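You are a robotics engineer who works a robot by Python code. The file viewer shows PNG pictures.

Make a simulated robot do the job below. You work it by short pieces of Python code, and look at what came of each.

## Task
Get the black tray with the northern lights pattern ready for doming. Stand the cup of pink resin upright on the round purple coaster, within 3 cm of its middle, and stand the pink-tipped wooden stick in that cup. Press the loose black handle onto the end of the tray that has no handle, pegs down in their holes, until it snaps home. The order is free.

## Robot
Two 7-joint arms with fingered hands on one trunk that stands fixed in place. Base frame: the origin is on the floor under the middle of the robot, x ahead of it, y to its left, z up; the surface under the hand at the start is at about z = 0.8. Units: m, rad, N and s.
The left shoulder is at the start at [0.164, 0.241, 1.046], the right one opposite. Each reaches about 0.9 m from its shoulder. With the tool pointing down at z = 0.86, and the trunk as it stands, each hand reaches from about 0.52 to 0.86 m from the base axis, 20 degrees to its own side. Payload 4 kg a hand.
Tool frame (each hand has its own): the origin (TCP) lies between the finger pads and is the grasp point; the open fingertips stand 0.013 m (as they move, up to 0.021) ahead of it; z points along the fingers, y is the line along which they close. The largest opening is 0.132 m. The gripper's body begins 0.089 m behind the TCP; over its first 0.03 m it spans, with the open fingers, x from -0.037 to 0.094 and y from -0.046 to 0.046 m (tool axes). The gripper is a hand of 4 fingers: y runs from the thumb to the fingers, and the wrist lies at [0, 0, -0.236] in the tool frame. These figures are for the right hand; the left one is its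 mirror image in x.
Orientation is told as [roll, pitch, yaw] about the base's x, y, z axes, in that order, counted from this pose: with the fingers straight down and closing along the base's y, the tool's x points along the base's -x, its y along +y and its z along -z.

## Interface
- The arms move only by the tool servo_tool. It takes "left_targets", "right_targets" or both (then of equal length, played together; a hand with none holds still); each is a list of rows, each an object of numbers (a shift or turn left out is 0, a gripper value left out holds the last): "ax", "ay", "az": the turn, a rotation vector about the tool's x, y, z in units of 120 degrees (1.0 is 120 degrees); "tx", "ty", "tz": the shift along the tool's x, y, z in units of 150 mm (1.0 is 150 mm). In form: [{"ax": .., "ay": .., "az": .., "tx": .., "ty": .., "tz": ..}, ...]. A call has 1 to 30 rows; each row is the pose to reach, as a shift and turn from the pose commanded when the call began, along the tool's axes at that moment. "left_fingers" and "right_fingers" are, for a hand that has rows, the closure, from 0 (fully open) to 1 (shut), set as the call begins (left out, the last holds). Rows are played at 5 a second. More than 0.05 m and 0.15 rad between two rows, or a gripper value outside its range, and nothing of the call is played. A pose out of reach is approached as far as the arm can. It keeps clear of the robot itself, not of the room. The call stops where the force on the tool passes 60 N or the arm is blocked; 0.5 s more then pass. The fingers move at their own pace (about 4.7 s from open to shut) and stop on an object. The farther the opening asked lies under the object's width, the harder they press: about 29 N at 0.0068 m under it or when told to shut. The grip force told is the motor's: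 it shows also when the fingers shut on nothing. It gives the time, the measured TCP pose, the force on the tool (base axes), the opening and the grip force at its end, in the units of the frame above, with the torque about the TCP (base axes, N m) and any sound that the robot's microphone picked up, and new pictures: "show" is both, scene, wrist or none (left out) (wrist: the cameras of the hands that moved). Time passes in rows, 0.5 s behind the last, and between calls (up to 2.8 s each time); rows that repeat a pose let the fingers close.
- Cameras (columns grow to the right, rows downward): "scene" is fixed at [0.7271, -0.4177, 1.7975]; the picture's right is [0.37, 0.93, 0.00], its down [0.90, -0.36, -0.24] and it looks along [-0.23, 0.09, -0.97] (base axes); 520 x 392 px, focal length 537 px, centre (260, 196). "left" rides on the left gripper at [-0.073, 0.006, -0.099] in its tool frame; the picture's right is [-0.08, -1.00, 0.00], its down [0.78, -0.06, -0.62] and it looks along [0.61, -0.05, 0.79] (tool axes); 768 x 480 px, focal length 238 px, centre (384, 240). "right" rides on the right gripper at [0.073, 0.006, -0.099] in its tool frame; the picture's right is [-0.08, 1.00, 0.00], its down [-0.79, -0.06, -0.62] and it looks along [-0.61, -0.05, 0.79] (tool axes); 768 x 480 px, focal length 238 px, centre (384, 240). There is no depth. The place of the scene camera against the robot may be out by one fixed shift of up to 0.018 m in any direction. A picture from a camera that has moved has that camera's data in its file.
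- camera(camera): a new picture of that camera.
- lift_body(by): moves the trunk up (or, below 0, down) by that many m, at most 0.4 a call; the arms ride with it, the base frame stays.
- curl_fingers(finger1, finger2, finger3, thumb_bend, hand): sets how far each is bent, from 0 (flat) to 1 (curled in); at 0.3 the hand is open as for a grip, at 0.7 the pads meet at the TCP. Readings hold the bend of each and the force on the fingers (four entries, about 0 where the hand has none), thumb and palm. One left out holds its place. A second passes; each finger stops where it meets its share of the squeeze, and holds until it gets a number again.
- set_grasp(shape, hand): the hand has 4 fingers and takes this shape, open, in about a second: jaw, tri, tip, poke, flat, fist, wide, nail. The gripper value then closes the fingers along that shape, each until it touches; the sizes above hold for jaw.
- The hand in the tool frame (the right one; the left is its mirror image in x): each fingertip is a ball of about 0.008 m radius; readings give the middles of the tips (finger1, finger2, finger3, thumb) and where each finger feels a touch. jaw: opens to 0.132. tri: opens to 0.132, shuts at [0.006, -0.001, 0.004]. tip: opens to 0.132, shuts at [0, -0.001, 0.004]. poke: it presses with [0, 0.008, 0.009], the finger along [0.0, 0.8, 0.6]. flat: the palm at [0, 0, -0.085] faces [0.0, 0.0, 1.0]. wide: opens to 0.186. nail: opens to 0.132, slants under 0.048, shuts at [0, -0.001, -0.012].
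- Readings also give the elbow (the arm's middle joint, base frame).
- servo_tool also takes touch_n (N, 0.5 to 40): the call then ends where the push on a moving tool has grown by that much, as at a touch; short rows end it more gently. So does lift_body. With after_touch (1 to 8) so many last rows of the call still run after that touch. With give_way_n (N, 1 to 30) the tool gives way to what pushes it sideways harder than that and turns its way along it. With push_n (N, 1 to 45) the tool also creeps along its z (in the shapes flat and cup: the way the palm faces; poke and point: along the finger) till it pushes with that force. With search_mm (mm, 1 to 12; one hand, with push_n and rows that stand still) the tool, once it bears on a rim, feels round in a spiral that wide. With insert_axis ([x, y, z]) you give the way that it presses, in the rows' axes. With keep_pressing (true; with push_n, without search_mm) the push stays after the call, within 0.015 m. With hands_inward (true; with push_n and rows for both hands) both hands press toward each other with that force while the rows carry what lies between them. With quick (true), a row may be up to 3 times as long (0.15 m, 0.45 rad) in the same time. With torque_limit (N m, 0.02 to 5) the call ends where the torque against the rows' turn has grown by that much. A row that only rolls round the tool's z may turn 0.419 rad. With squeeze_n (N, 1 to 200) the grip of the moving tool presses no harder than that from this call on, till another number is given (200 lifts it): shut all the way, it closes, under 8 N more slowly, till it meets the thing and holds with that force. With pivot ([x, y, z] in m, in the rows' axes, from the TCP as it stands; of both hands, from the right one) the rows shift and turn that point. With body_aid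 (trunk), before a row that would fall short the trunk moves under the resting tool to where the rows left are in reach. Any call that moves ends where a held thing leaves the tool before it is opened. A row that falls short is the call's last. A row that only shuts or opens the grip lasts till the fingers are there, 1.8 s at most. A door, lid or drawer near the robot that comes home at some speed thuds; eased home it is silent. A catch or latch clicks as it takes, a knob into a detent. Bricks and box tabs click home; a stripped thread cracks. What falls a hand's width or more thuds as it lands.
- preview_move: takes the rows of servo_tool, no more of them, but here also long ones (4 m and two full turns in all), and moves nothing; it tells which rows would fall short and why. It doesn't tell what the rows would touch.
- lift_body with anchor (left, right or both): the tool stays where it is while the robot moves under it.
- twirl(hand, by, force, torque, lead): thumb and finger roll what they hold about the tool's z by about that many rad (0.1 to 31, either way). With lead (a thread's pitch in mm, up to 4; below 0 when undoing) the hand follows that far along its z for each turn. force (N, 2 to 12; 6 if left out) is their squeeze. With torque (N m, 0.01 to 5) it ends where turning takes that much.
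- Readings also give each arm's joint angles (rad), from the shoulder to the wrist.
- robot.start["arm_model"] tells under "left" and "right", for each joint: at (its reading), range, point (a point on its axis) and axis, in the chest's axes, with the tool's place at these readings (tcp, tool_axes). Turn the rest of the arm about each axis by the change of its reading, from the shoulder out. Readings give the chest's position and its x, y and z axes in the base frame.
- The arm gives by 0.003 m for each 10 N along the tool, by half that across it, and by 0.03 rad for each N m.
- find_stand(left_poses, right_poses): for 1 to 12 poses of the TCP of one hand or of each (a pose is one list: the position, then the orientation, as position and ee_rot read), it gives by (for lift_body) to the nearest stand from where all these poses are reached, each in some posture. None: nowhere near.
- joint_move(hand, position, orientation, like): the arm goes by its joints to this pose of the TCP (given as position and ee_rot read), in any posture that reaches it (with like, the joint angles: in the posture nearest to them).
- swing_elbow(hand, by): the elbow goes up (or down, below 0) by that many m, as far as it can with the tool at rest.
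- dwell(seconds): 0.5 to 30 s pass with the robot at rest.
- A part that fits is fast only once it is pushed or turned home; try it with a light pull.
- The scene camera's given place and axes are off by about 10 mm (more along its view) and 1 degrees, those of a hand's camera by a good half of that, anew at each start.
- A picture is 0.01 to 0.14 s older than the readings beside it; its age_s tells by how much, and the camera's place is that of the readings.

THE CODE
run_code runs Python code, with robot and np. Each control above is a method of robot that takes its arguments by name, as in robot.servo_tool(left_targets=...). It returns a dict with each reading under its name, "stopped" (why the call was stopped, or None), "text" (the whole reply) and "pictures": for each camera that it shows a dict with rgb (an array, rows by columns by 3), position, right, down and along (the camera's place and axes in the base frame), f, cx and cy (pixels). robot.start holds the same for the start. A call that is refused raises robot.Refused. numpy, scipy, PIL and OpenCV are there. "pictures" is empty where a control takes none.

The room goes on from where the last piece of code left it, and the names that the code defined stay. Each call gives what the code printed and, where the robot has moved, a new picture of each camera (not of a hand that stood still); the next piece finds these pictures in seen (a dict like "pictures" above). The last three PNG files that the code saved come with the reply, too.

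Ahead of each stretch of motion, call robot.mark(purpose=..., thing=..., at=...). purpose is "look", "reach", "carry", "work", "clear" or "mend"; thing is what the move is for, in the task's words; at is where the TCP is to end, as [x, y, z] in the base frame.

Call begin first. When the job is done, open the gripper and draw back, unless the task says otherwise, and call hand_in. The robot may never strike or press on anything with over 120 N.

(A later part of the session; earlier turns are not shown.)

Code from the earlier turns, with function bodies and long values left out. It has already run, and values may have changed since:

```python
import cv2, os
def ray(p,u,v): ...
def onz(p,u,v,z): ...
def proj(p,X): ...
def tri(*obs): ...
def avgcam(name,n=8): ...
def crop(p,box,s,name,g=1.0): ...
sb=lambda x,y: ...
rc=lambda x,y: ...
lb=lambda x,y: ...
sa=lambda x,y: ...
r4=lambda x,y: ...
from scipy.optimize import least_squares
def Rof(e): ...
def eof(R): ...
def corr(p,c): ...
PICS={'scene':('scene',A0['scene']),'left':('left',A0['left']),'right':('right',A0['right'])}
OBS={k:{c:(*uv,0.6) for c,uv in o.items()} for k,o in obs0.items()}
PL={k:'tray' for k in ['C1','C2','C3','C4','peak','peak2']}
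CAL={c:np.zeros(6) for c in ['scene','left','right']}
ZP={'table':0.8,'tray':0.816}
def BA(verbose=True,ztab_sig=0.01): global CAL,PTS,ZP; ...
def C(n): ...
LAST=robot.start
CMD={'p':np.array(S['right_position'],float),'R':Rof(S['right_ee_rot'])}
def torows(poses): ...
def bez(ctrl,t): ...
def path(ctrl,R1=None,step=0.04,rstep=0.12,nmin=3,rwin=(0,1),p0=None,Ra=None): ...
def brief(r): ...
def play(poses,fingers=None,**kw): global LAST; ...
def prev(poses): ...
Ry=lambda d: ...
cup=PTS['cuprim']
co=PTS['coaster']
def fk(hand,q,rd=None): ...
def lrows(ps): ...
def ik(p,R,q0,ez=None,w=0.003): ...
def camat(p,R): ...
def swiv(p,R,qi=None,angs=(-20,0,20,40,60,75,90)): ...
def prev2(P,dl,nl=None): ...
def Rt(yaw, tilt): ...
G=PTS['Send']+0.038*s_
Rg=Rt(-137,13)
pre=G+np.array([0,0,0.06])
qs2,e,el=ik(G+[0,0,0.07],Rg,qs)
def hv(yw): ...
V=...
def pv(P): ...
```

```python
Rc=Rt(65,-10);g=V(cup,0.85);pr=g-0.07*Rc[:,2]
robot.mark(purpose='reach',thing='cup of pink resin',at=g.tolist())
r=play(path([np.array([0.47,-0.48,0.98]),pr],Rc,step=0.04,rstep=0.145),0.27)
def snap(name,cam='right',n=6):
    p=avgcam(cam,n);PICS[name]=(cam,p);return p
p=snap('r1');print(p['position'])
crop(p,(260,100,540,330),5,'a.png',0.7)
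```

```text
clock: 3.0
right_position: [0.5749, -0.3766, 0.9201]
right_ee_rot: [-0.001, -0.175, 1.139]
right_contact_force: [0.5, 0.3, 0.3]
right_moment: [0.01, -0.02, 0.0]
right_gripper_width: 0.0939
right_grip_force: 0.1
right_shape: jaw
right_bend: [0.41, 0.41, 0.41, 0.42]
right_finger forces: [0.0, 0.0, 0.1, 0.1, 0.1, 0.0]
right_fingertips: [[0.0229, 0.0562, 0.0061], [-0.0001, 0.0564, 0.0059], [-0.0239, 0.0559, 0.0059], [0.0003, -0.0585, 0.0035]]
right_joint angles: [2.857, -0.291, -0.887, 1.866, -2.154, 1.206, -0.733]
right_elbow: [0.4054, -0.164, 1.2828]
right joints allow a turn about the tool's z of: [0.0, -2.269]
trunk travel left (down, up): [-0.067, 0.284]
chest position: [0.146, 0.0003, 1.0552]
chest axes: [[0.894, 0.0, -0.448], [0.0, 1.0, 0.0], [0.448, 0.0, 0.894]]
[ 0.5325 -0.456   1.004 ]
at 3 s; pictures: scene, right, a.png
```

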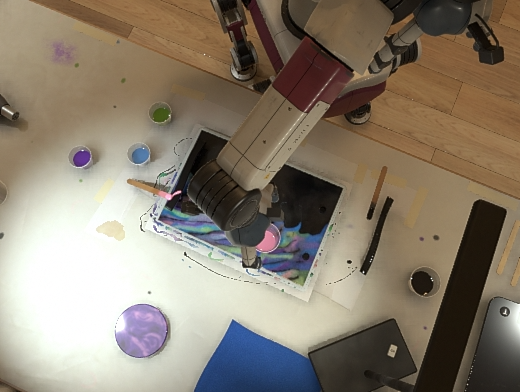

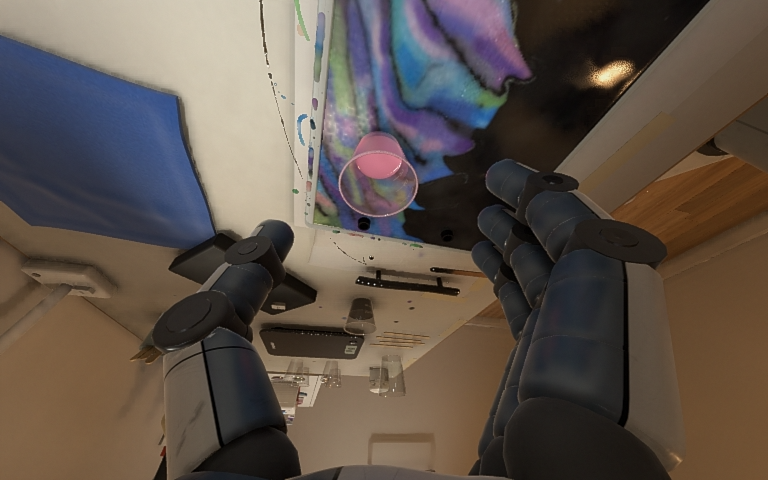

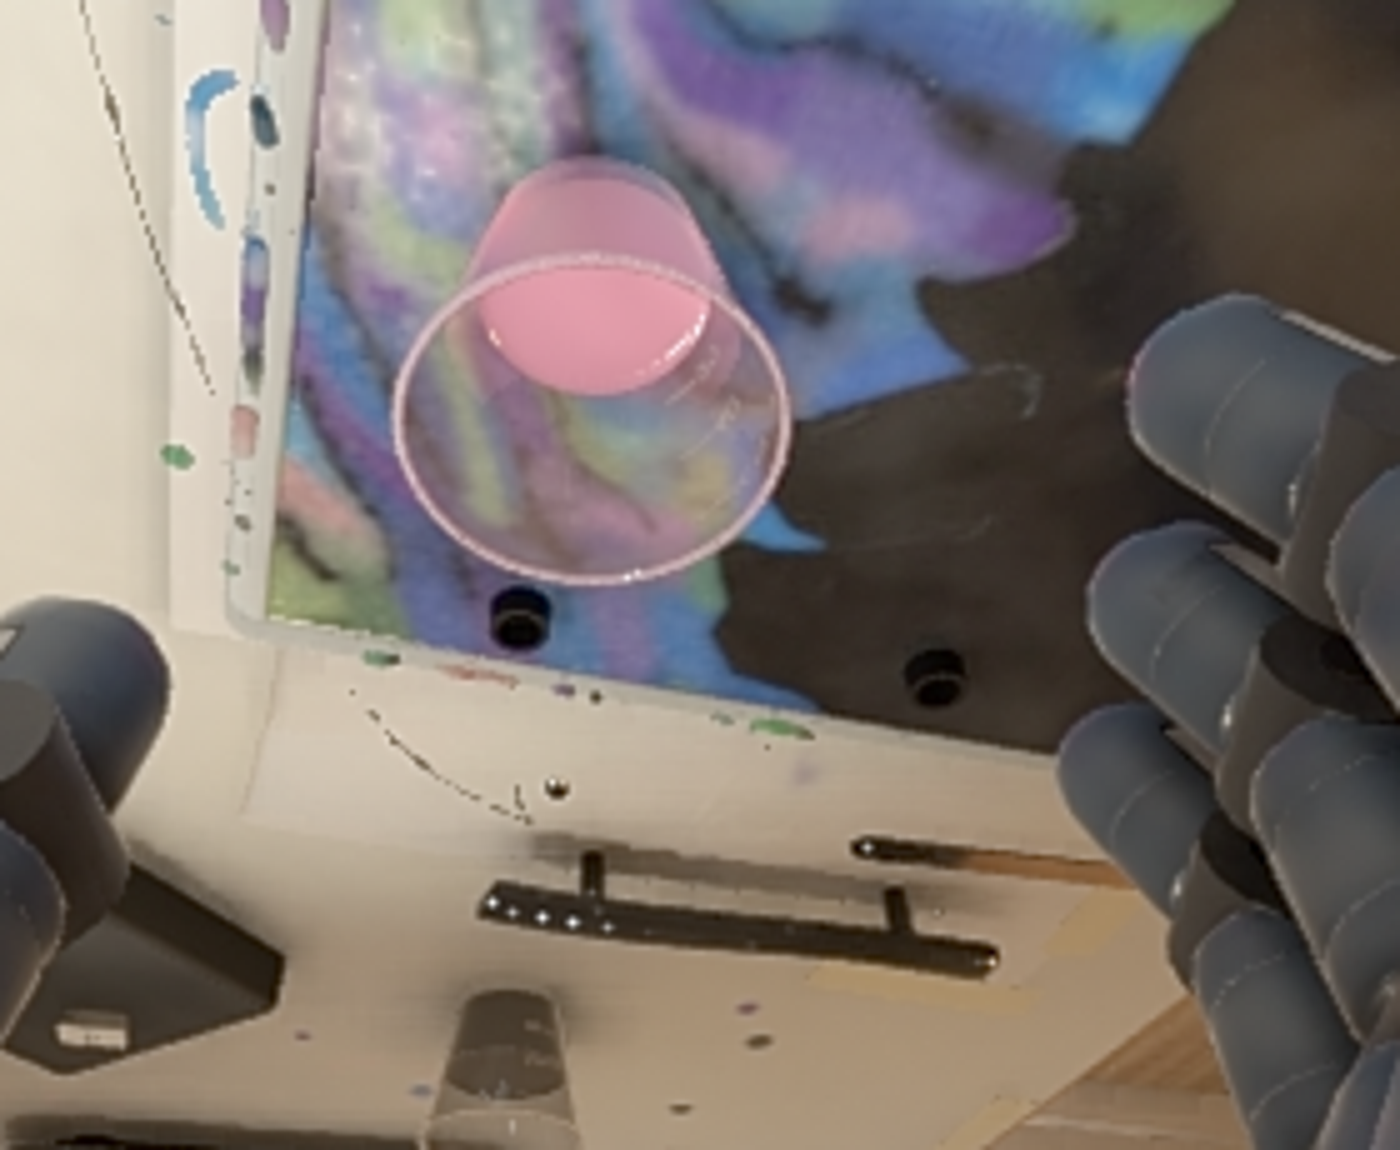

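```python
a5=lambda x,y:(260+x/5,100+y/5)
def add(k,n,uv,s=0.6,pl=None):
    OBS.setdefault(k,{})[n]=(uv[0],uv[1],s)
    if pl: PL[k]=pl
add('C4','r1',a5(268,620));add('peak2','r1',a5(825,547));add('H2','r1',a5(520,627));add('H1','r1',a5(936,688))
add('gd2','r1',a5(177,456));add('gd2','scene',sb(864,951));add('gd2','right',rc(776,1168))
add('blob','r1',a5(557,788),pl='table');add('blob','scene',(290+535/9,160+917/9))
add('pd','r1',a5(748,1007),pl='table');add('pd','scene',(290+658/5,170+344/5))
add('grd','r1',a5(758,1041),pl='table');add('grd','scene',(290+731/5,170+338/5))
add('pd2','r1',a5(302,1036),pl='table');add('pd2','scene',(290+676/5,170+790/5))
def ortho(p,c,z,half,res,ang=0):
    n=int(round(half/res));g=np.arange(-n,n+1)*res;X,Y=np.meshgrid(g,g)
    ca,sa_=np.cos(ang),np.sin(ang)
    W=np.stack([c[0]+X*ca-Y*sa_,c[1]+X*sa_+Y*ca,np.full_like(X,z)],-1).reshape(-1,3)
    uv=proj(p,W).reshape(2*n+1,2*n+1,2).astype(np.float32)-0.5
    H,Wd=p['rgb'].shape[:2]
    ok=(uv[...,0].min()>0)&(uv[...,0].max()<Wd-1)&(uv[...,1].min()>0)&(uv[...,1].max()<H-1)&(((W-p['position'])@p['along']).min()>0)
    return cv2.remap(p['rgb'].astype(np.float32),uv[...,0],uv[...,1],cv2.INTER_CUBIC),ok
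def bp(a,s=2.5): 
    a=np.log(np.clip(a,0,None)+25);return cv2.GaussianBlur(a,(0,0),s)-cv2.GaussianBlur(a,(0,0),10)
def match(pa,pb,c,z,thr=0.88):
    res=0.0005
    a,ok=ortho(pa,c,z,0.019,res);b,ok2=ortho(pb,c,z,0.019,res)
    if not(ok and ok2): return None
    a=bp(a)[12:-12,12:-12];b=bp(b)
    gx,gy=np.gradient(a,axis=1).ravel(),np.gradient(a,axis=0).ravel();ev=np.linalg.eigvalsh(np.cov([gx,gy]))
    if ev[0]<0.2*ev[1] or ev[0]<2e-5: return None
    m=cv2.matchTemplate(b,a,cv2.TM_CCOEFF_NORMED);j,i=np.unravel_index(m.argmax(),m.shape)
    if m.max()<thr or min(i,j)<1 or max(i,j)>m.shape[0]-2: return None
    dx=(m[j,i-1]-m[j,i+1])/(2*(m[j,i-1]-2*m[j,i]+m[j,i+1]));dy=(m[j-1,i]-m[j+1,i])/(2*(m[j-1,i]-2*m[j,i]+m[j+1,i]))
    return proj(pb,np.array([c[0]+(i+dx-12)*res,c[1]+(j+dy-12)*res,z]))
REF={}
def seed(ref,pts,pl):
    p=C(ref)
    for i,c in enumerate(pts): REF[f'{ref}_{pl}{len(REF)}']=(ref,proj(p,np.r_[c[:2],ZP[pl]]),pl)
def automatch(n,sig=0.4,thr=0.88):
    pb=C(n);cnt=0
    for k,(ref,uv,pl) in REF.items():
        if ref==n: continue
        pa=C(ref);c=onz(pa,*uv,ZP[pl]);m=match(pa,pb,c,ZP[pl],thr)
        if m is not None: add(k,ref,uv,sig,pl);add(k,n,m,sig);cnt+=1
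    print(n,'matches',cnt)
BA(False)
c1,c2,c3=PTS['C1'],PTS['C2'],PTS['C3']
seed('scene',[c1+(c2-c1)*a+(c3-c1)*b for a in np.linspace(0.2,0.86,9) for b in np.linspace(0.4,0.92,5)],'tray')
for n in ['right','left','r1']: automatch(n)
BA()
for k in ['C1','C2','C3','C4','H1','H2','Send','Stip','coaster','cuprim','blue','green']: print(k,PTS[k])
rim=[a5(398,420),a5(787,420),a5(598,260),a5(592,581),a5(450,306),a5(740,310),a5(455,535),a5(730,535)]
def fitcirc(sets,x0):
    def f(x): return np.concatenate([[np.linalg.norm(onz(C(n),u,v,x[2])[:2]-x[:2])-x[3] for u,v in pts] for n,pts in sets])
    s=least_squares(f,x0);return s.x,np.abs(s.fun).max()
print(fitcirc([('r1',rim),('scene',[sb(701,687),sb(852,687),sb(776,611),sb(776,763)]),('right',[rc(775,1110),rc(951,1072),rc(885,1028),rc(840,1157)])],[*cup,0.027]))
for uv in [a5(593,856),a5(896,890)]: print('foot',onz(C('r1'),*uv,ZP['table']))
print(tri((C('r1'),*a5(487,908)),(C('scene'),363,273)),tri((C('r1'),*a5(995,965)),(C('scene'),390.6,198.6)))
print('bottom near edge',onz(C('r1'),*a5(596,157),ZP['tray']))
```

```text
right matches 10
left matches 9
r1 matches 9
{'scene': array([-0.0038,  0.0012, -0.0099, -0.0067, -0.01  , -0.0094]), 'left': array([ 0.0028, -0.0006, -0.0014,  0.007 , -0.0092, -0.0001]), 'right': array([ 0.0005,  0.0008,  0.0068, -0.0039, -0.0018,  0.0001])} {'table': np.float64(0.8002681777656242), 'tray': np.float64(0.8155528167791003)} rms 0.32431463682237716 sd right [0.0019 0.0029 0.0031 0.0034 0.0047 0.0047 0.0043 0.0041]
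C1 [ 0.3359 -0.4016  0.8155]
C2 [ 0.5428 -0.1899  0.8156]
C3 [ 0.4757 -0.5383  0.8156]
C4 [ 0.6874 -0.33    0.8156]
H1 [ 0.5686 -0.2427  0.8211]
H2 [ 0.6385 -0.3057  0.8209]
Send [ 0.376  -0.5709  0.8006]
Stip [ 0.4522 -0.5002  0.8459]
coaster [ 0.6553 -0.6332  0.8023]
cuprim [ 0.5855 -0.3652  0.8633]
blue [ 0.3448 -0.5304  0.8349]
green [ 0.2796 -0.4662  0.8341]
(array([ 0.5855, -0.3656,  0.8639,  0.0268]), np.float64(0.0010880457450852012))
foot [ 0.6838 -0.1974  0.8003]
foot [ 0.6122 -0.1344  0.8003]
(array([ 0.7042, -0.2204,  0.824 ]), [6.404302280369934e-05, 6.40430228035674e-05]) (array([ 0.5934, -0.1154,  0.8222]), [0.001706959861771717, 0.0017069598617715568])
bottom near edge [ 0.5763 -0.3807  0.8156]
at 3 s; pictures: none, as the robot has not moved
```

```python
cup=np.array([0.5855,-0.3656,0.864])
def tips(r=None):
    r=r or LAST;return np.array(r['right_position'])+np.array(r['right_fingertips'])@Rof(r['right_ee_rot']).T
print(proj(C('r1'),tips()))
g=V(cup,0.850)-Rc@np.array([0,-0.001,0.005])
robot.mark(purpose='reach',thing='cup of pink resin',at=g.tolist())
r=play(path([g],Rc,step=0.02),0.45)
p=snap('r2')
crop(p,(240,80,560,330),4,'a.png',0.7)
```

```text
[[509.5136 174.0769]
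 [498.67   218.4747]
 [488.4486 254.325 ]
 [270.9542 235.1341]]
clock: 4.3
right_position: [0.5838, -0.367, 0.8544]
right_ee_rot: [-0.002, -0.176, 1.137]
right_contact_force: [-0.1, -0.1, 0.0]
right_moment: [-0.01, 0.01, 0.0]
right_gripper_width: 0.0678
right_grip_force: 0.0
right_shape: jaw
right_bend: [0.49, 0.49, 0.49, 0.51]
right_finger forces: [0.0, 0.0, 0.0, 0.0, 0.1, 0.0]
right_fingertips: [[0.0222, 0.0415, 0.0056], [0.0008, 0.0414, 0.0049], [-0.0226, 0.042, 0.0052], [0.0001, -0.0428, 0.0049]]
right_joint angles: [2.793, -0.239, -0.759, 1.894, -2.089, 1.035, -0.757]
right_elbow: [0.4283, -0.1815, 1.2644]
right joints allow a turn about the tool's z of: [0.175, -2.443]
trunk travel left (down, up): [-0.067, 0.284]
chest position: [0.1462, 0.0002, 1.0554]
chest axes: [[0.8943, 0.0001, -0.4476], [0.0, 1.0, 0.0001], [0.4476, -0.0001, 0.8943]]
at 4 s; pictures: scene, right, a.png
```

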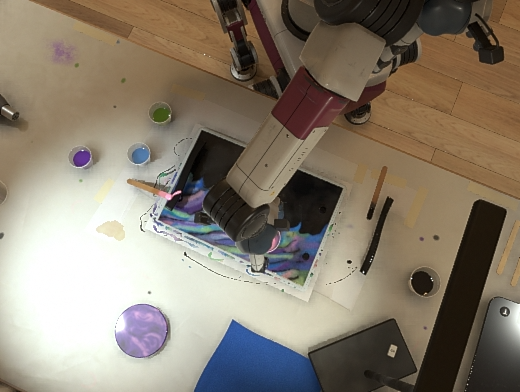

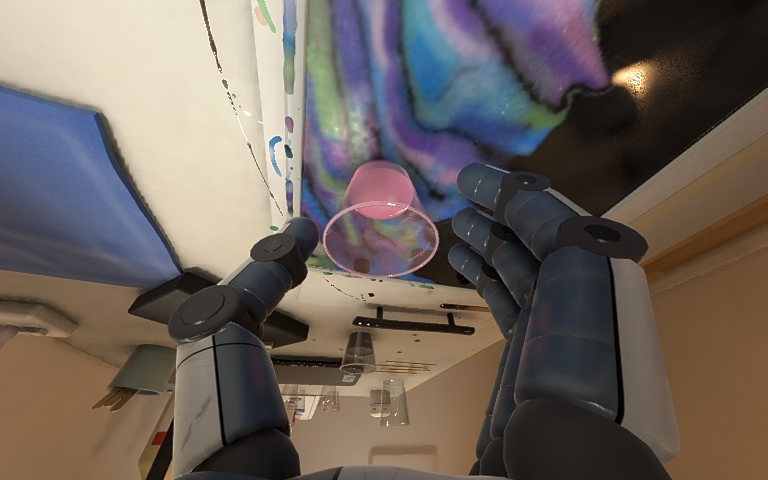

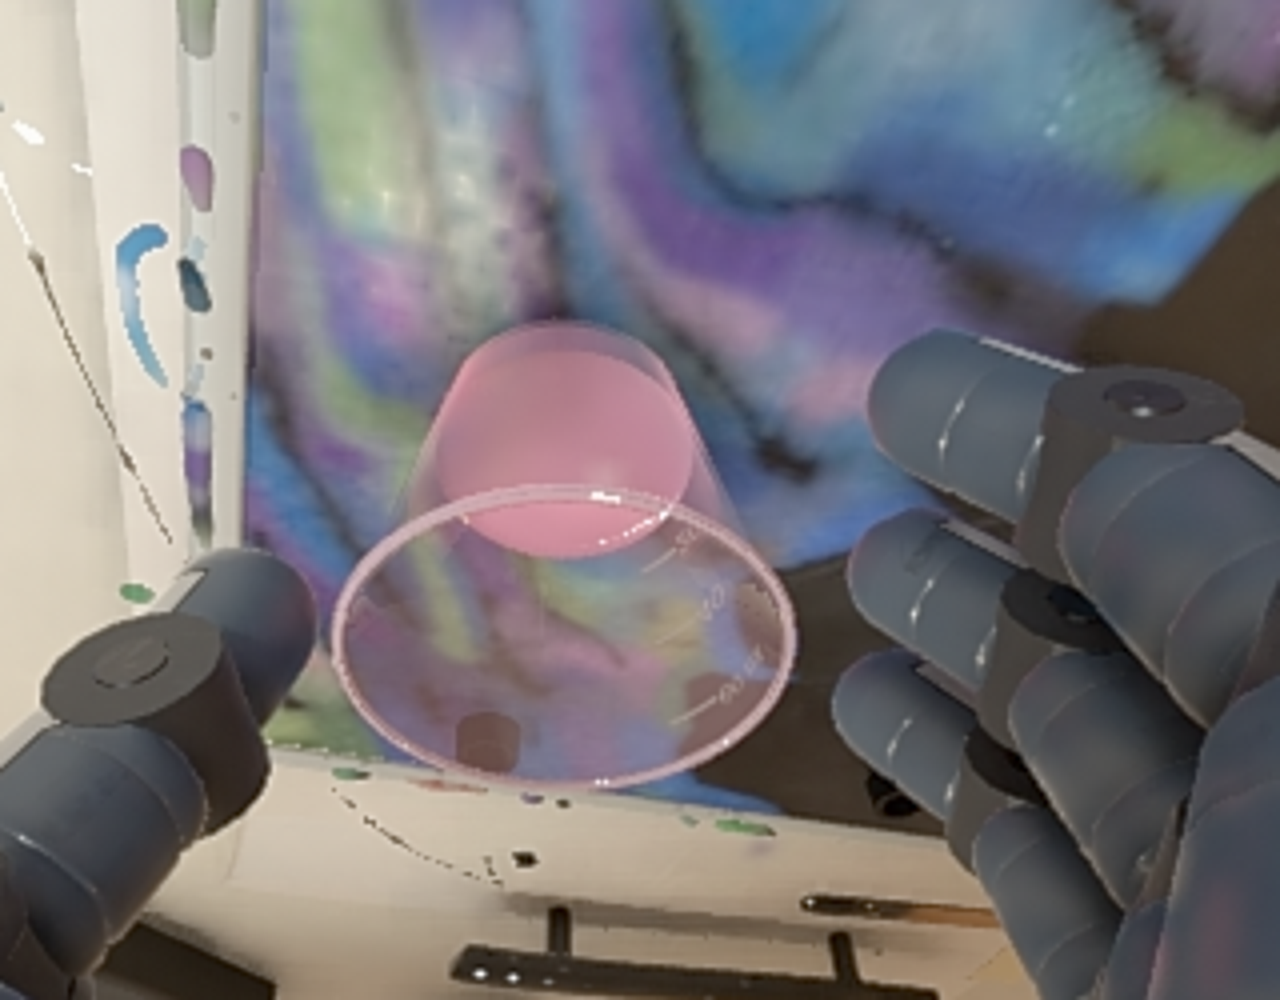

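```python
KNOWN=[]  # (picture, point in that picture's nominal camera frame, u, v, sigma)
def camframe(p,X):
    M=np.array([p['right'],p['down'],p['along']],float);return M@(X-np.array(p['position']))
T2=tips();p2=PICS['r2'][1]
a4=lambda x,y:(240+x/4,80+y/4)
for X,uv in zip(T2,[a4(938,400),a4(910,572),a4(889,707),a4(255,612)]): KNOWN.append((camframe(p2,X),uv,1.5))
def tool2cam(x): return camframe(p2,np.array(R2['right_position'])+Rof(R2['right_ee_rot'])@np.array(x))
R2=LAST
for x,uv in zip([[0.0229,0.0562,0.0061],[-0.0001,0.0564,0.0059],[-0.0239,0.0559,0.0059],[0.0003,-0.0585,0.0035]],[(503.8,177),(493.6,220.6),(485,255),(277.5,235.6)]): KNOWN.append((tool2cam(x),uv,2.0))
for c,uv,s in KNOWN: print(384+238.2*c[0]/c[2]-uv[0],240+238.2*c[1]/c[2]-uv[1])
DP={}
def C(n): return corr(PICS[n][1],CAL[PICS[n][0]]+DP.get(n,0))
ZT=[0.8,0.01]
def BA(verbose=True):
    global CAL,ZP,PTS,DP
    names=[k for k in OBS if len(OBS[k])>=2]
    Cs={n:C(n) for n in PICS}
    X0=[onz(Cs[list(OBS[k])[0]],*list(OBS[k].values())[0][:2],ZP[PL[k]]) if k in PL else tri(*[(Cs[n],u,v) for n,(u,v,s) in OBS[k].items()])[0] for k in names]
    cams=['scene','left','right'];rp=[n for n in PICS if PICS[n][0]=='right'];o=20+6*len(rp)
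    x0=np.r_[np.concatenate([CAL[c] for c in cams]),ZP['table'],ZP['tray'],np.zeros(6*len(rp)),np.ravel(X0)]
    byp={n:[(i,*OBS[k][n]) for i,k in enumerate(names) if n in OBS[k]] for n in PICS}
    byp={n:np.array(v) for n,v in byp.items() if len(v)}
    pli=np.array([(i,0 if PL[k]=='table' else 1) for i,k in enumerate(names) if k in PL])
    sig=np.r_[[.012,.012,.015],[.012]*3,[.004,.004,.005],[.008]*3,[.004,.004,.005],[.008]*3]
    KX=np.array([k[0] for k in KNOWN]);KU=np.array([k[1] for k in KNOWN]);KS=np.array([k[2] for k in KNOWN])[:,None]
    idc=dict(position=np.zeros(3),right=[1,0,0],down=[0,1,0],along=[0,0,1],f=238.2,cx=384,cy=240)
    RES={}
    def f(x):
        X=x[o:].reshape(-1,3);r=[x[:18]/sig,[(x[18]-ZT[0])/ZT[1]],(x[20:o].reshape(-1,6)/np.r_[[.0005]*3,[.002]*3]).ravel()]
        r.append((X[pli[:,0],2]-x[18+pli[:,1]])/0.0004)
        r.append(((proj(corr(idc,x[12:18]),KX)-KU)/KS).ravel());RES['tips']=r[-1]
        for n,a in byp.items():
            j=cams.index(PICS[n][0]);c=x[6*j:6*j+6]
            if n in rp: i=20+6*rp.index(n);c=c+x[i:i+6]
            r.append(((proj(corr(PICS[n][1],c),X[a[:,0].astype(int)])-a[:,1:3])/a[:,3:4]).ravel());RES[n]=r[-1]
        return np.concatenate(r)
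    s=least_squares(f,x0,loss='soft_l1',x_scale='jac',max_nfev=30);f(s.x)
    x=s.x;CAL={c:x[6*j:6*j+6] for j,c in enumerate(cams)};ZP={'table':x[18],'tray':x[19]}
    DP={n:x[20+6*i:26+6*i] for i,n in enumerate(rp)}
    PTS=dict(zip(names,x[o:].reshape(-1,3)))
    if verbose:
        sd=np.sqrt(np.diag(np.linalg.pinv(s.jac.T@s.jac)))
        print(CAL,ZP,'sd right',sd[12:20],{n:round(float(np.sqrt(np.mean(v**2))),2) for n,v in RES.items()})
add('gd2','r2',a4(136,592));add('blob','r2',a4(525,858))
BA(False)
seed('r1',[c1+(c2-c1)*a+(c3-c1)*b for a in np.linspace(0.33,0.62,7) for b in np.linspace(0.33,0.92,9)],'tray')
for n in ['r2','right']: automatch(n)
BA()
for k in ['C1','C2','C3','C4','H1','H2','Send','Stip','coaster','cuprim','blue','green']: print(k,PTS[k])
rim2=[a4(336,640),a4(792,635),a4(565,491),a4(565,786),a4(400,535),a4(725,530),a4(410,748),a4(726,742)]
cc=fitcirc([('r1',rim),('r2',rim2),('scene',[sb(701,687),sb(852,687),sb(776,611),sb(776,763)])],[*cup,0.027]);print(cc)
print(CMD['R'].T@(V(cc[0],0.85)-CMD['p']))
```

```text
-5.9104336424520625 4.516527616270679
-4.494878561466351 0.1715598696253835
-3.3999511003987664 -0.7083716209714908
1.2495770296998217 1.4238263707162844
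-3.2880191433818595 3.3499362708805904
-2.3371897345751904 1.052342481480622
-2.69635262428892 0.49473384410754306
-1.9049953465334966 1.9250330088797796
r2 matches 23
right matches 30
{'scene': array([-0.0059,  0.0011, -0.0181, -0.0072, -0.0091, -0.0069]), 'left': array([ 0.0016,  0.0001, -0.0034,  0.0071, -0.0097,  0.0023]), 'right': array([-0.0001, -0.0001,  0.0035, -0.005 , -0.0052,  0.0005])} {'table': np.float64(0.7993377306324602), 'tray': np.float64(0.8143756115511326)} sd right [0.0006 0.0005 0.0011 0.0029 0.0034 0.0036 0.0015 0.0012] {'tips': 0.81, 'scene': 0.27, 'left': 0.41, 'right': 0.29, 'r1': 0.32, 'r2': 0.28}
C1 [ 0.3342 -0.4029  0.8143]
C2 [ 0.5433 -0.19    0.8144]
C3 [ 0.4749 -0.5413  0.8144]
C4 [ 0.6891 -0.3316  0.8144]
H1 [ 0.5692 -0.2433  0.8201]
H2 [ 0.6396 -0.307   0.8199]
Send [ 0.3743 -0.5738  0.7996]
Stip [ 0.4513 -0.5027  0.8454]
coaster [ 0.6559 -0.6374  0.8019]
cuprim [ 0.5859 -0.3668  0.8625]
blue [ 0.3429 -0.5328  0.8342]
green [ 0.2773 -0.4679  0.8333]
(array([ 0.5861, -0.3668,  0.8619,  0.0272]), np.float64(0.0005717262755321369))
[ 0.0008 -0.002   0.0049]
at 4 s; pictures: none, as the robot has not moved
```

```python
cup=cc[0][:3]
g=CMD['p']+CMD['R']@np.array([0.0007,-0.0012,0.0005])
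r=play([(g,Rc)],1.0,squeeze_n=6)
```

```text
clock: 5.0
right_position: [0.5848, -0.3692, 0.8523]
right_ee_rot: [-0.004, -0.176, 1.137]
right_contact_force: [-0.5, -0.3, 0.7]
right_moment: [0.01, -0.02, 0.01]
right_gripper_width: 0.0573
right_grip_force: 0.2
right_shape: jaw
right_bend: [0.53, 0.53, 0.53, 0.53]
right_finger forces: [0.1, 0.1, 0.1, 0.1, 0.0, 0.0]
right_fingertips: [[0.0235, 0.037, 0.0054], [-0.0002, 0.0368, 0.005], [-0.0229, 0.0371, 0.0052], [0.0001, -0.0398, 0.0039]]
right_joint angles: [2.787, -0.234, -0.761, 1.887, -2.091, 1.035, -0.756]
right_elbow: [0.4252, -0.1834, 1.2648]
right joints allow a turn about the tool's z of: [0.175, -2.443]
trunk travel left (down, up): [-0.067, 0.284]
chest position: [0.1459, 0.0004, 1.0555]
chest axes: [[0.8944, 0.0, -0.4472], [0.0, 1.0, -0.0001], [0.4472, 0.0001, 0.8944]]
at 5 s; pictures: scene, right
```

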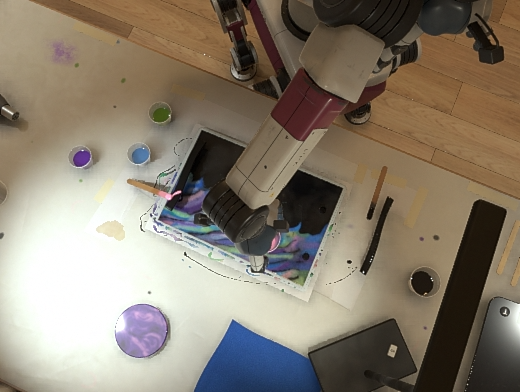

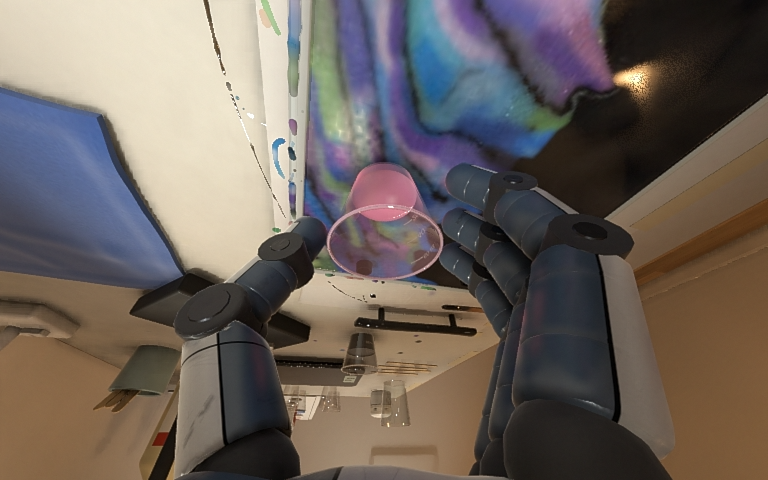

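```python
r=play([(g,Rc)]*3)
```

```text
clock: 6.6
right_position: [0.5849, -0.3692, 0.8522]
right_ee_rot: [-0.004, -0.176, 1.137]
right_contact_force: [0.3, -0.3, 1.0]
right_mean force: [-0.34, 0.0, -0.01]
right_moment: [0.0, -0.01, -0.06]
right_gripper_width: 0.0371
right_grip_force: 5.7
right_shape: jaw
right_bend: [0.63, 0.57, 0.63, 0.57]
right_finger forces: [1.5, 2.0, 1.4, 0.0, 5.0, 0.0]
right_fingertips: [[0.0235, 0.018, 0.005], [0.0005, 0.0283, 0.0051], [-0.0225, 0.0194, 0.0049], [-0.0002, -0.0307, 0.0023]]
right_touch: [[0.0184, 0.0146, 0.0038], [-0.001, 0.0232, 0.0039], [-0.0179, 0.0148, 0.0033], [0.0011, -0.0239, 0.0025]]
right_joint angles: [2.787, -0.234, -0.761, 1.887, -2.091, 1.035, -0.756]
right_elbow: [0.4252, -0.1834, 1.2648]
right joints allow a turn about the tool's z of: [0.175, -2.443]
trunk travel left (down, up): [-0.067, 0.284]
chest position: [0.146, 0.0003, 1.0555]
chest axes: [[0.8944, 0.0, -0.4473], [0.0, 1.0, 0.0], [0.4473, 0.0, 0.8944]]
at 7 s; pictures: scene, right
```

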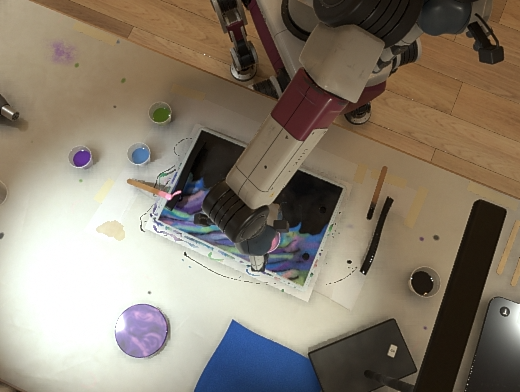

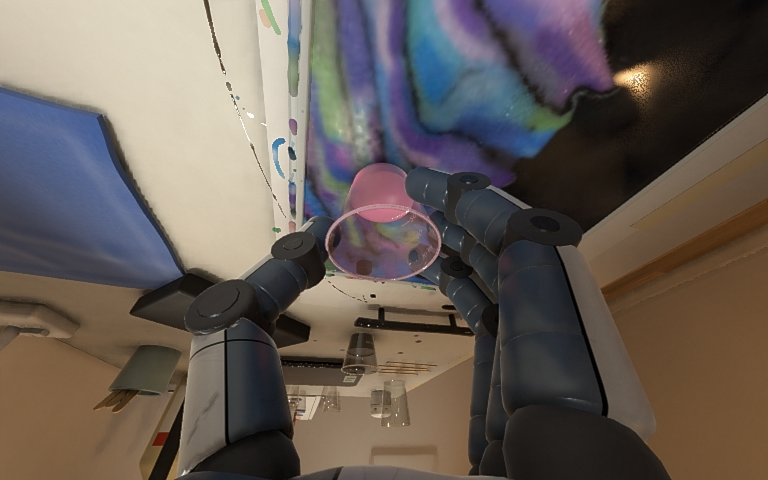

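```python
def toolcam():
    p=corr(PICS['r2'][1],CAL['right']);R=Rof(R2['right_ee_rot']);t=np.array(R2['right_position'])
    q=dict(p);q['position']=R.T@(p['position']-t)
    for k in ['right','down','along']: q[k]=R.T@p[k]
    return q
def onx(u,v,x):
    o,d=ray(toolcam(),u,v);return o+d*(x-o[0])/d[0]
for x in [0.032,0.035]:
    print('f1 .63 DIP',onx(468,179,x),onx(447,179,x),onx(490,181,x),'PIP',onx(543,224,x),onx(583,231,x))
    print('f1 .49 DIP',onx(525,179,x),'PIP',onx(603,233,x))
    print('f1 .3 DIP',onx(575,179,x),'PIP',onx(612,237,x))
for x in [0.010,0.013]:
    print('th .57 IP',onx(293,241,x),onx(271,249,x),onx(315,240,x),'MCP',onx(211,303,x),onx(184,317,x))
    print('th .51 IP',onx(273,245,x),'MCP',onx(195,310,x))
    print('th .3 IP',onx(220,250,x),'MCP',onx(203,308,x))
co=PTS['coaster'].copy()
offc=CMD['R'].T@(V(cup,ZP['tray'])-CMD['p']);print(offc)
for y in [30,10,-10,-30]:
    R=Rt(y,-10);e=V(co,0.828)-R@offc
    P=path([CMD['p']+[0,0,0.06],CMD['p']+[0.02,-0.06,0.04],e+[-0.01,0.04,0.025],e],R,step=0.03,rstep=0.13,rwin=(0.12,1));print(y,end=' ');pv(P+[(e-[0,0,0.026],R),(e+[0,0,0.04],R)])
```

```text
f1 .63 DIP [ 0.032   0.0332 -0.0121] [ 0.032   0.0257 -0.0108] [ 0.032   0.0401 -0.0151] PIP [ 0.032   0.0446 -0.0428] [ 0.032   0.0524 -0.0468]
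f1 .49 DIP [ 0.032   0.0522 -0.0155] PIP [ 0.032   0.0564 -0.048 ]
f1 .3 DIP [ 0.032   0.0676 -0.0183] PIP [ 0.032   0.0573 -0.0497]
f1 .63 DIP [ 0.035   0.031  -0.0184] [ 0.035   0.0242 -0.0172] [ 0.035   0.0375 -0.0212] PIP [ 0.035   0.0417 -0.0468] [ 0.035   0.0488 -0.0505]
f1 .49 DIP [ 0.035   0.0486 -0.0216] PIP [ 0.035   0.0525 -0.0516]
f1 .3 DIP [ 0.035   0.0629 -0.0242] PIP [ 0.035   0.0533 -0.0532]
th .57 IP [ 0.01   -0.0398 -0.0142] [ 0.01   -0.0479 -0.0189] [ 0.01   -0.0299 -0.0145] MCP [ 0.01   -0.0583 -0.0459] [ 0.01   -0.0643 -0.0509]
th .51 IP [ 0.01   -0.048  -0.0162] MCP [ 0.01   -0.0623 -0.0484]
th .3 IP [ 0.01   -0.0712 -0.0174] MCP [ 0.01   -0.0599 -0.0478]
th .57 IP [ 0.013  -0.0376 -0.0182] [ 0.013  -0.0453 -0.0226] [ 0.013  -0.0282 -0.0185] MCP [ 0.013  -0.0552 -0.0483] [ 0.013  -0.0609 -0.0531]
th .51 IP [ 0.013  -0.0454 -0.02  ] MCP [ 0.013  -0.059  -0.0507]
th .3 IP [ 0.013  -0.0675 -0.0212] MCP [ 0.013  -0.0567 -0.0501]
[ 0.0063 -0.0008  0.0394]
30 17 [['every row is in reach']]
10 17 [['every row is in reach']]
-10 18 [['every row is in reach']]
-30 23 [['every row is in reach']]
at 7 s; pictures: scene
```

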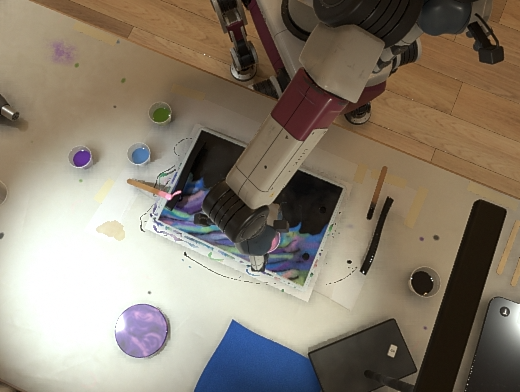

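```python
R=Rt(30,-10);e=V(co,0.828)-R@offc
robot.mark(purpose='carry',thing='cup of pink resin',at=(e-[0,0,0.023]).tolist())
P=path([CMD['p']+[0,0,0.06],CMD['p']+[0.02,-0.06,0.04],e+[-0.01,0.04,0.025],e],R,step=0.026,rstep=0.13,rwin=(0.12,1))
r=play(P)
p=snap('r3')
crop(p,(240,60,560,310),4,'a.png',0.9)
```

```text
clock: 10.5
right_position: [0.6561, -0.6377, 0.8674]
right_ee_rot: [0.004, -0.174, 0.524]
right_contact_force: [-0.1, -0.7, -0.4]
right_moment: [0.05, 0.01, 0.02]
right_gripper_width: 0.0366
right_grip_force: 5.8
right_shape: jaw
right_bend: [0.64, 0.57, 0.63, 0.57]
right_finger forces: [1.6, 2.2, 1.3, 0.0, 5.1, 0.1]
right_fingertips: [[0.0235, 0.018, 0.005], [0.0005, 0.0283, 0.0051], [-0.0225, 0.0194, 0.0049], [-0.0002, -0.0307, 0.0023]]
right_touch: [[0.0196, 0.0138, 0.0048], [-0.001, 0.0225, 0.0034], [-0.0178, 0.0151, 0.0034], [0.0015, -0.0239, 0.0021]]
right_joint angles: [2.44, 0.377, -1.049, 0.904, -2.124, 1.349, -0.082]
right_elbow: [0.4523, -0.3911, 1.1553]
right joints allow a turn about the tool's z of: [3.142, -3.142]
trunk travel left (down, up): [-0.067, 0.284]
chest position: [0.146, 0.0003, 1.0554]
chest axes: [[0.8944, 0.0, -0.4474], [0.0, 1.0, 0.0], [0.4474, 0.0, 0.8944]]
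at 10 s; pictures: scene, right, a.png
```

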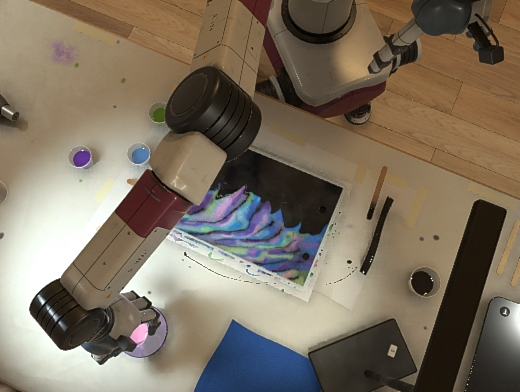

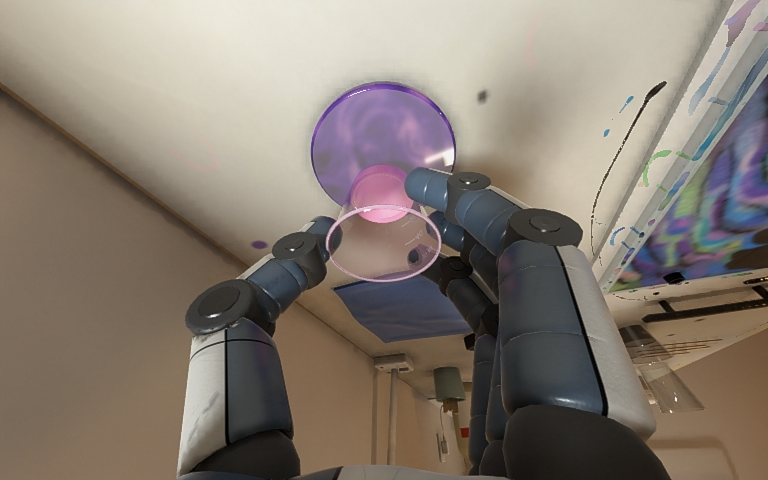

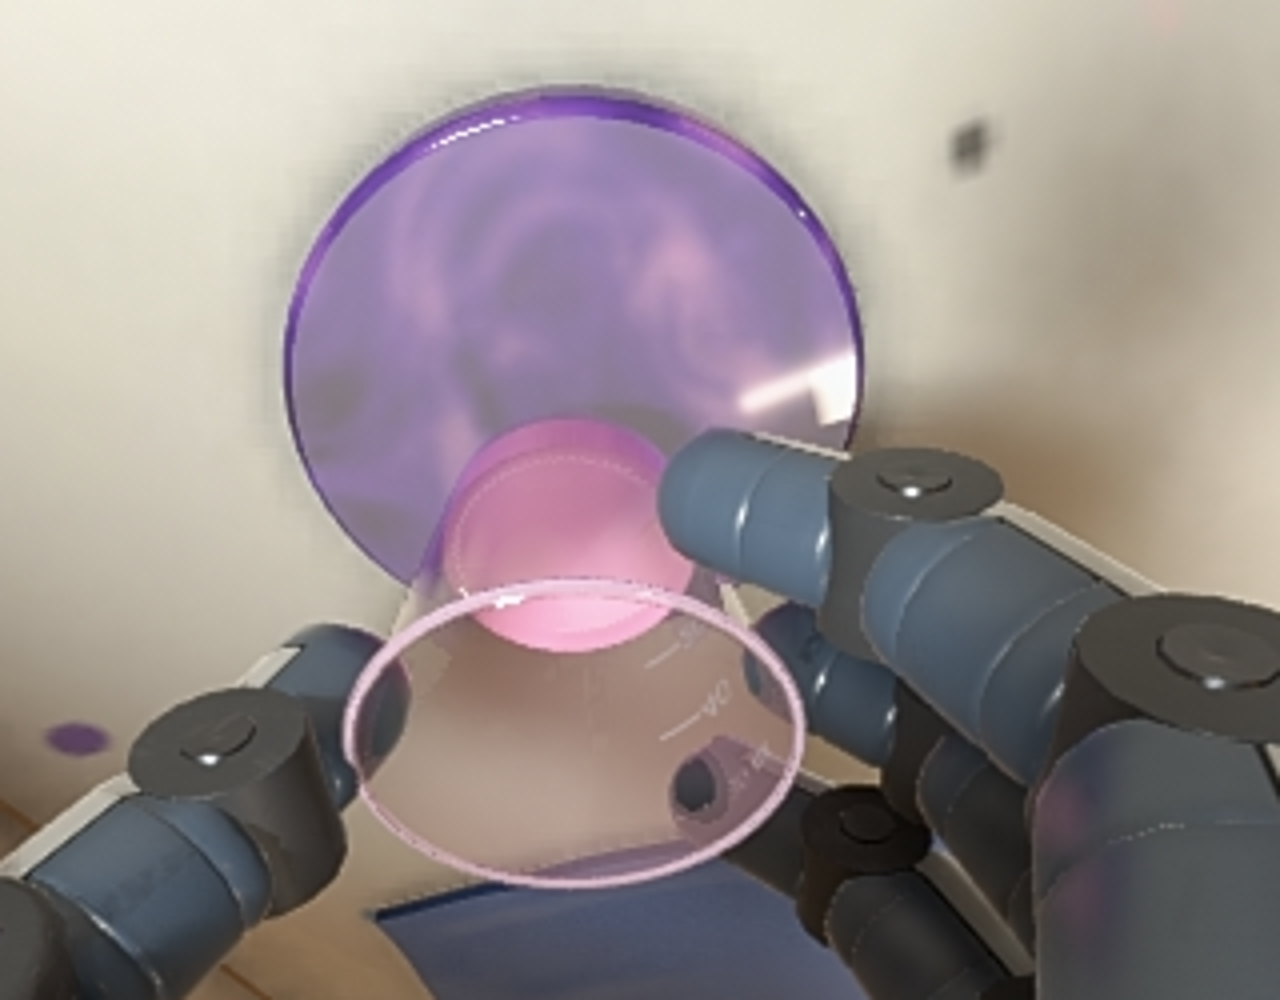

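```python
b4=lambda x,y:(240+x/4,60+y/4)
add('dot','r3',b4(969,146));add('line','r3',(660,86),2.5)
BA()
top=[b4(292,365),b4(856,365),b4(575,115),b4(380,183),b4(760,180),b4(330,500),b4(400,575)]
for z in [0.803,0.805,0.807,0.809]:
    X=np.array([onz(C('r3'),*uv,z)[:2] for uv in top]);s=least_squares(lambda x:np.linalg.norm(X-x[:2],axis=1)-x[2],[*co[:2],0.045]);print(z,s.x,np.abs(s.fun).max())
print(onz(C('r3'),*b4(575,86),ZP['table']),onz(C('r3'),*b4(575,100),0.803))
print(PTS['coaster'])
```

```text
{'scene': array([-0.0063, -0.0002, -0.0191, -0.0086, -0.009 , -0.0057]), 'left': array([ 0.0019, -0.0002, -0.0039,  0.0065, -0.0107,  0.0033]), 'right': array([ 0.    , -0.0001,  0.0032, -0.005 , -0.0066,  0.0011])} {'table': np.float64(0.7992953976601387), 'tray': np.float64(0.8144135163093531)} sd right [0.0006 0.0005 0.0011 0.0027 0.0031 0.003  0.0014 0.0012] {'tips': 0.8, 'scene': 0.3, 'left': 0.39, 'right': 0.3, 'r1': 0.32, 'r2': 0.28, 'r3': 0.36}
0.803 [ 0.658  -0.637   0.0478] 0.00025376710523293544
0.805 [ 0.6569 -0.6376  0.0472] 0.0002503518457431936
0.807 [ 0.6558 -0.6381  0.0465] 0.00024693745745962836
0.809 [ 0.6547 -0.6387  0.0459] 0.00024352114161927535
[ 0.6126 -0.6583  0.7993] [ 0.6132 -0.6581  0.803 ]
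[ 0.6556 -0.6381  0.802 ]
at 10 s; pictures: none, as the robot has not moved
```

```python
p0=CMD['p'].copy()
r=play([(p0-[0,0,d/1000],CMD['R']) for d in [5,10,14.5,17.5,19.5,20.7,21.8,22.9,24,25,26,27]],touch_n=2)
```

```text
clock: 13.1
right_position: [0.6541, -0.6378, 0.8455]
right_ee_rot: [0.003, -0.176, 0.526]
right_contact_force: [-0.8, 0.6, 0.2]
right_moment: [0.02, 0.01, -0.03]
right_gripper_width: 0.0366
right_grip_force: 5.6
right_shape: jaw
right_bend: [0.64, 0.57, 0.64, 0.57]
right_finger forces: [1.7, 2.3, 1.4, 0.0, 5.3, 0.0]
right_fingertips: [[0.0235, 0.018, 0.005], [0.0005, 0.0283, 0.0051], [-0.0225, 0.0194, 0.0049], [-0.0002, -0.0307, 0.0023]]
right_touch: [[0.0186, 0.0137, 0.0051], [-0.0008, 0.0223, 0.0041], [-0.0181, 0.0148, 0.0035], [0.0008, -0.0243, 0.0017]]
right_joint angles: [2.423, 0.384, -1.007, 0.927, -2.133, 1.299, -0.096]
right_elbow: [0.4563, -0.3921, 1.1471]
right joints allow a turn about the tool's z of: [3.142, -3.142]
trunk travel left (down, up): [-0.067, 0.284]
chest position: [0.1461, 0.0003, 1.0552]
chest axes: [[0.8941, 0.0, -0.4479], [0.0, 1.0, 0.0], [0.4479, 0.0, 0.8941]]
stopped in row 10 (right hand): the force on the tool changed by as much as was asked; the commanded pose now lies on the row's line, as far along as the tool got
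at 13 s; pictures: scene, right
```

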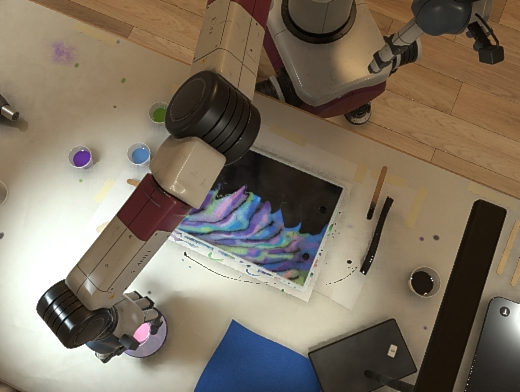

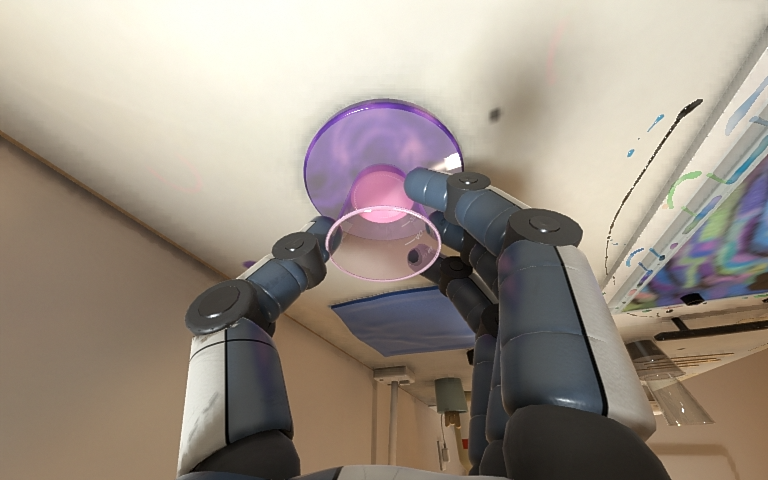

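```python
p=snap('r4')
robot.mark(purpose='clear',thing='cup of pink resin',at=CMD['p'].tolist())
r=play([(CMD['p'],CMD['R'])],0.5)
r=robot.set_grasp(shape='tip',hand='right');LAST=r;print(r['right_fingertips'],r['stopped'])
p=snap('r5')
s_=PTS['Stip']-PTS['Send'];s_/=np.linalg.norm(s_);G=PTS['Send']+0.048*s_;print(G,s_)
Rg=Rt(43,-10);pre=G+[0,0,0.06]
P=path([CMD['p']+[0,0,0.10],CMD['p']+[-0.03,0.01,0.07],pre+[0.03,-0.01,0.03],pre],Rg,step=0.033,rwin=(0.2,1));pv(P)
print(np.array([x[0] for x in P]))
```

```text
clock: 14.3
right_position: [0.6542, -0.6378, 0.8453]
right_ee_rot: [0.003, -0.176, 0.526]
right_contact_force: [0.7, 0.2, -0.6]
right_mean force: [-0.2, -0.16, 0.65]
right_moment: [-0.01, -0.02, -0.01]
right_gripper_width: 0.0647
right_grip_force: 0.0
right_shape: jaw
right_bend: [0.5, 0.5, 0.51, 0.5]
right_finger forces: [0.1, 0.1, 0.0, 0.1, 0.0, 0.0]
right_fingertips: [[0.0234, 0.0414, 0.0053], [0.0001, 0.0412, 0.0052], [-0.0233, 0.04, 0.0051], [0.0, -0.0424, 0.0042]]
right_joint angles: [2.423, 0.384, -1.007, 0.929, -2.131, 1.299, -0.098]
right_elbow: [0.4557, -0.393, 1.1481]
right joints allow a turn about the tool's z of: [3.142, -3.142]
trunk travel left (down, up): [-0.067, 0.284]
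chest position: [0.1462, 0.0003, 1.0552]
chest axes: [[0.8941, 0.0, -0.4479], [0.0, 1.0, 0.0], [0.4479, 0.0, 0.8941]]
[[0.023, 0.096, -0.0067], [-0.0006, 0.0724, 0.0053], [-0.0234, 0.0959, -0.0071], [-0.0003, -0.0717, 0.0048]] None
[ 0.4062 -0.5443  0.8188] [0.6733 0.6209 0.4015]
14 [['every row is in reach']]
[[ 0.654  -0.6378  0.8551]
 [ 0.653  -0.6374  0.8702]
 [ 0.6487 -0.6359  0.8896]
 [ 0.6336 -0.6303  0.9075]
 [ 0.6084 -0.6208  0.9144]
 [ 0.58   -0.6101  0.915 ]
 [ 0.5505 -0.5988  0.9129]
 [ 0.5212 -0.5876  0.9093]
 [ 0.4931 -0.5769  0.905 ]
 [ 0.4673 -0.5671  0.9003]
 [ 0.4449 -0.5586  0.8952]
 [ 0.4268 -0.5518  0.8898]
 [ 0.4137 -0.5469  0.8842]
 [ 0.4062 -0.5443  0.8788]]
at 15 s; pictures: scene, right
```

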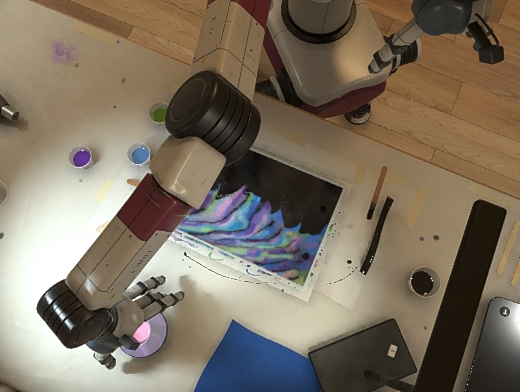

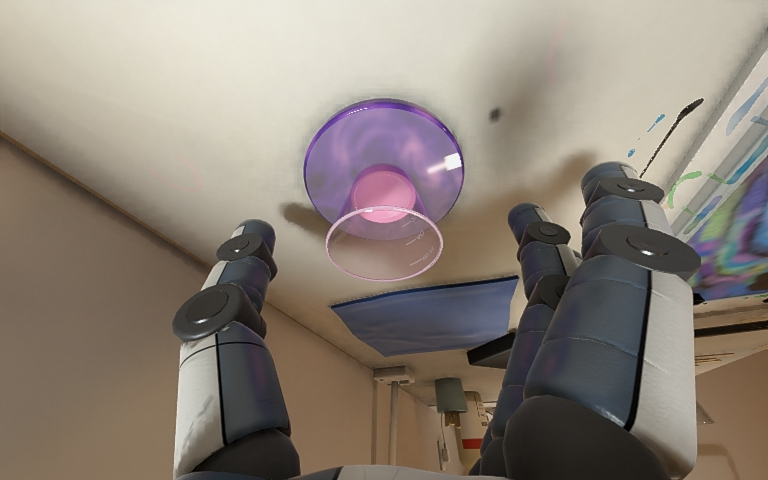

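```python
robot.mark(purpose='reach',thing='pink-tipped wooden stick',at=(G+[0,0,0.0045]).tolist())
r=play(P,0.74)
p=snap('r6')
crop(p,(240,40,600,320),4,'a.png',0.8)
```

```text
clock: 18.6
right_position: [0.4075, -0.5441, 0.88]
right_ee_rot: [-0.006, -0.176, 0.744]
right_contact_force: [0.6, 0.4, -0.2]
right_moment: [0.03, -0.01, -0.02]
right_gripper_width: 0.0348
right_grip_force: 0.0
right_shape: tip
right_bend: [0.01, 0.6, 0.03, 0.59]
right_finger forces: [0.0, 0.0, 0.0, 0.0, 0.0, 0.0]
right_fingertips: [[0.0224, 0.1022, -0.0118], [-0.0001, 0.0251, 0.005], [-0.0236, 0.1016, -0.0109], [-0.0003, -0.0268, 0.0032]]
right_joint angles: [2.695, 0.059, -1.326, 2.044, -2.004, 1.222, -1.093]
right_elbow: [0.4373, -0.2907, 1.2518]
right joints allow a turn about the tool's z of: [4.189, -2.094]
trunk travel left (down, up): [-0.067, 0.284]
chest position: [0.1461, -0.0006, 1.0568]
chest axes: [[0.8947, 0.0, -0.4467], [0.0, 1.0, 0.0], [0.4467, 0.0, 0.8947]]
at 19 s; pictures: scene, right, a.png
```

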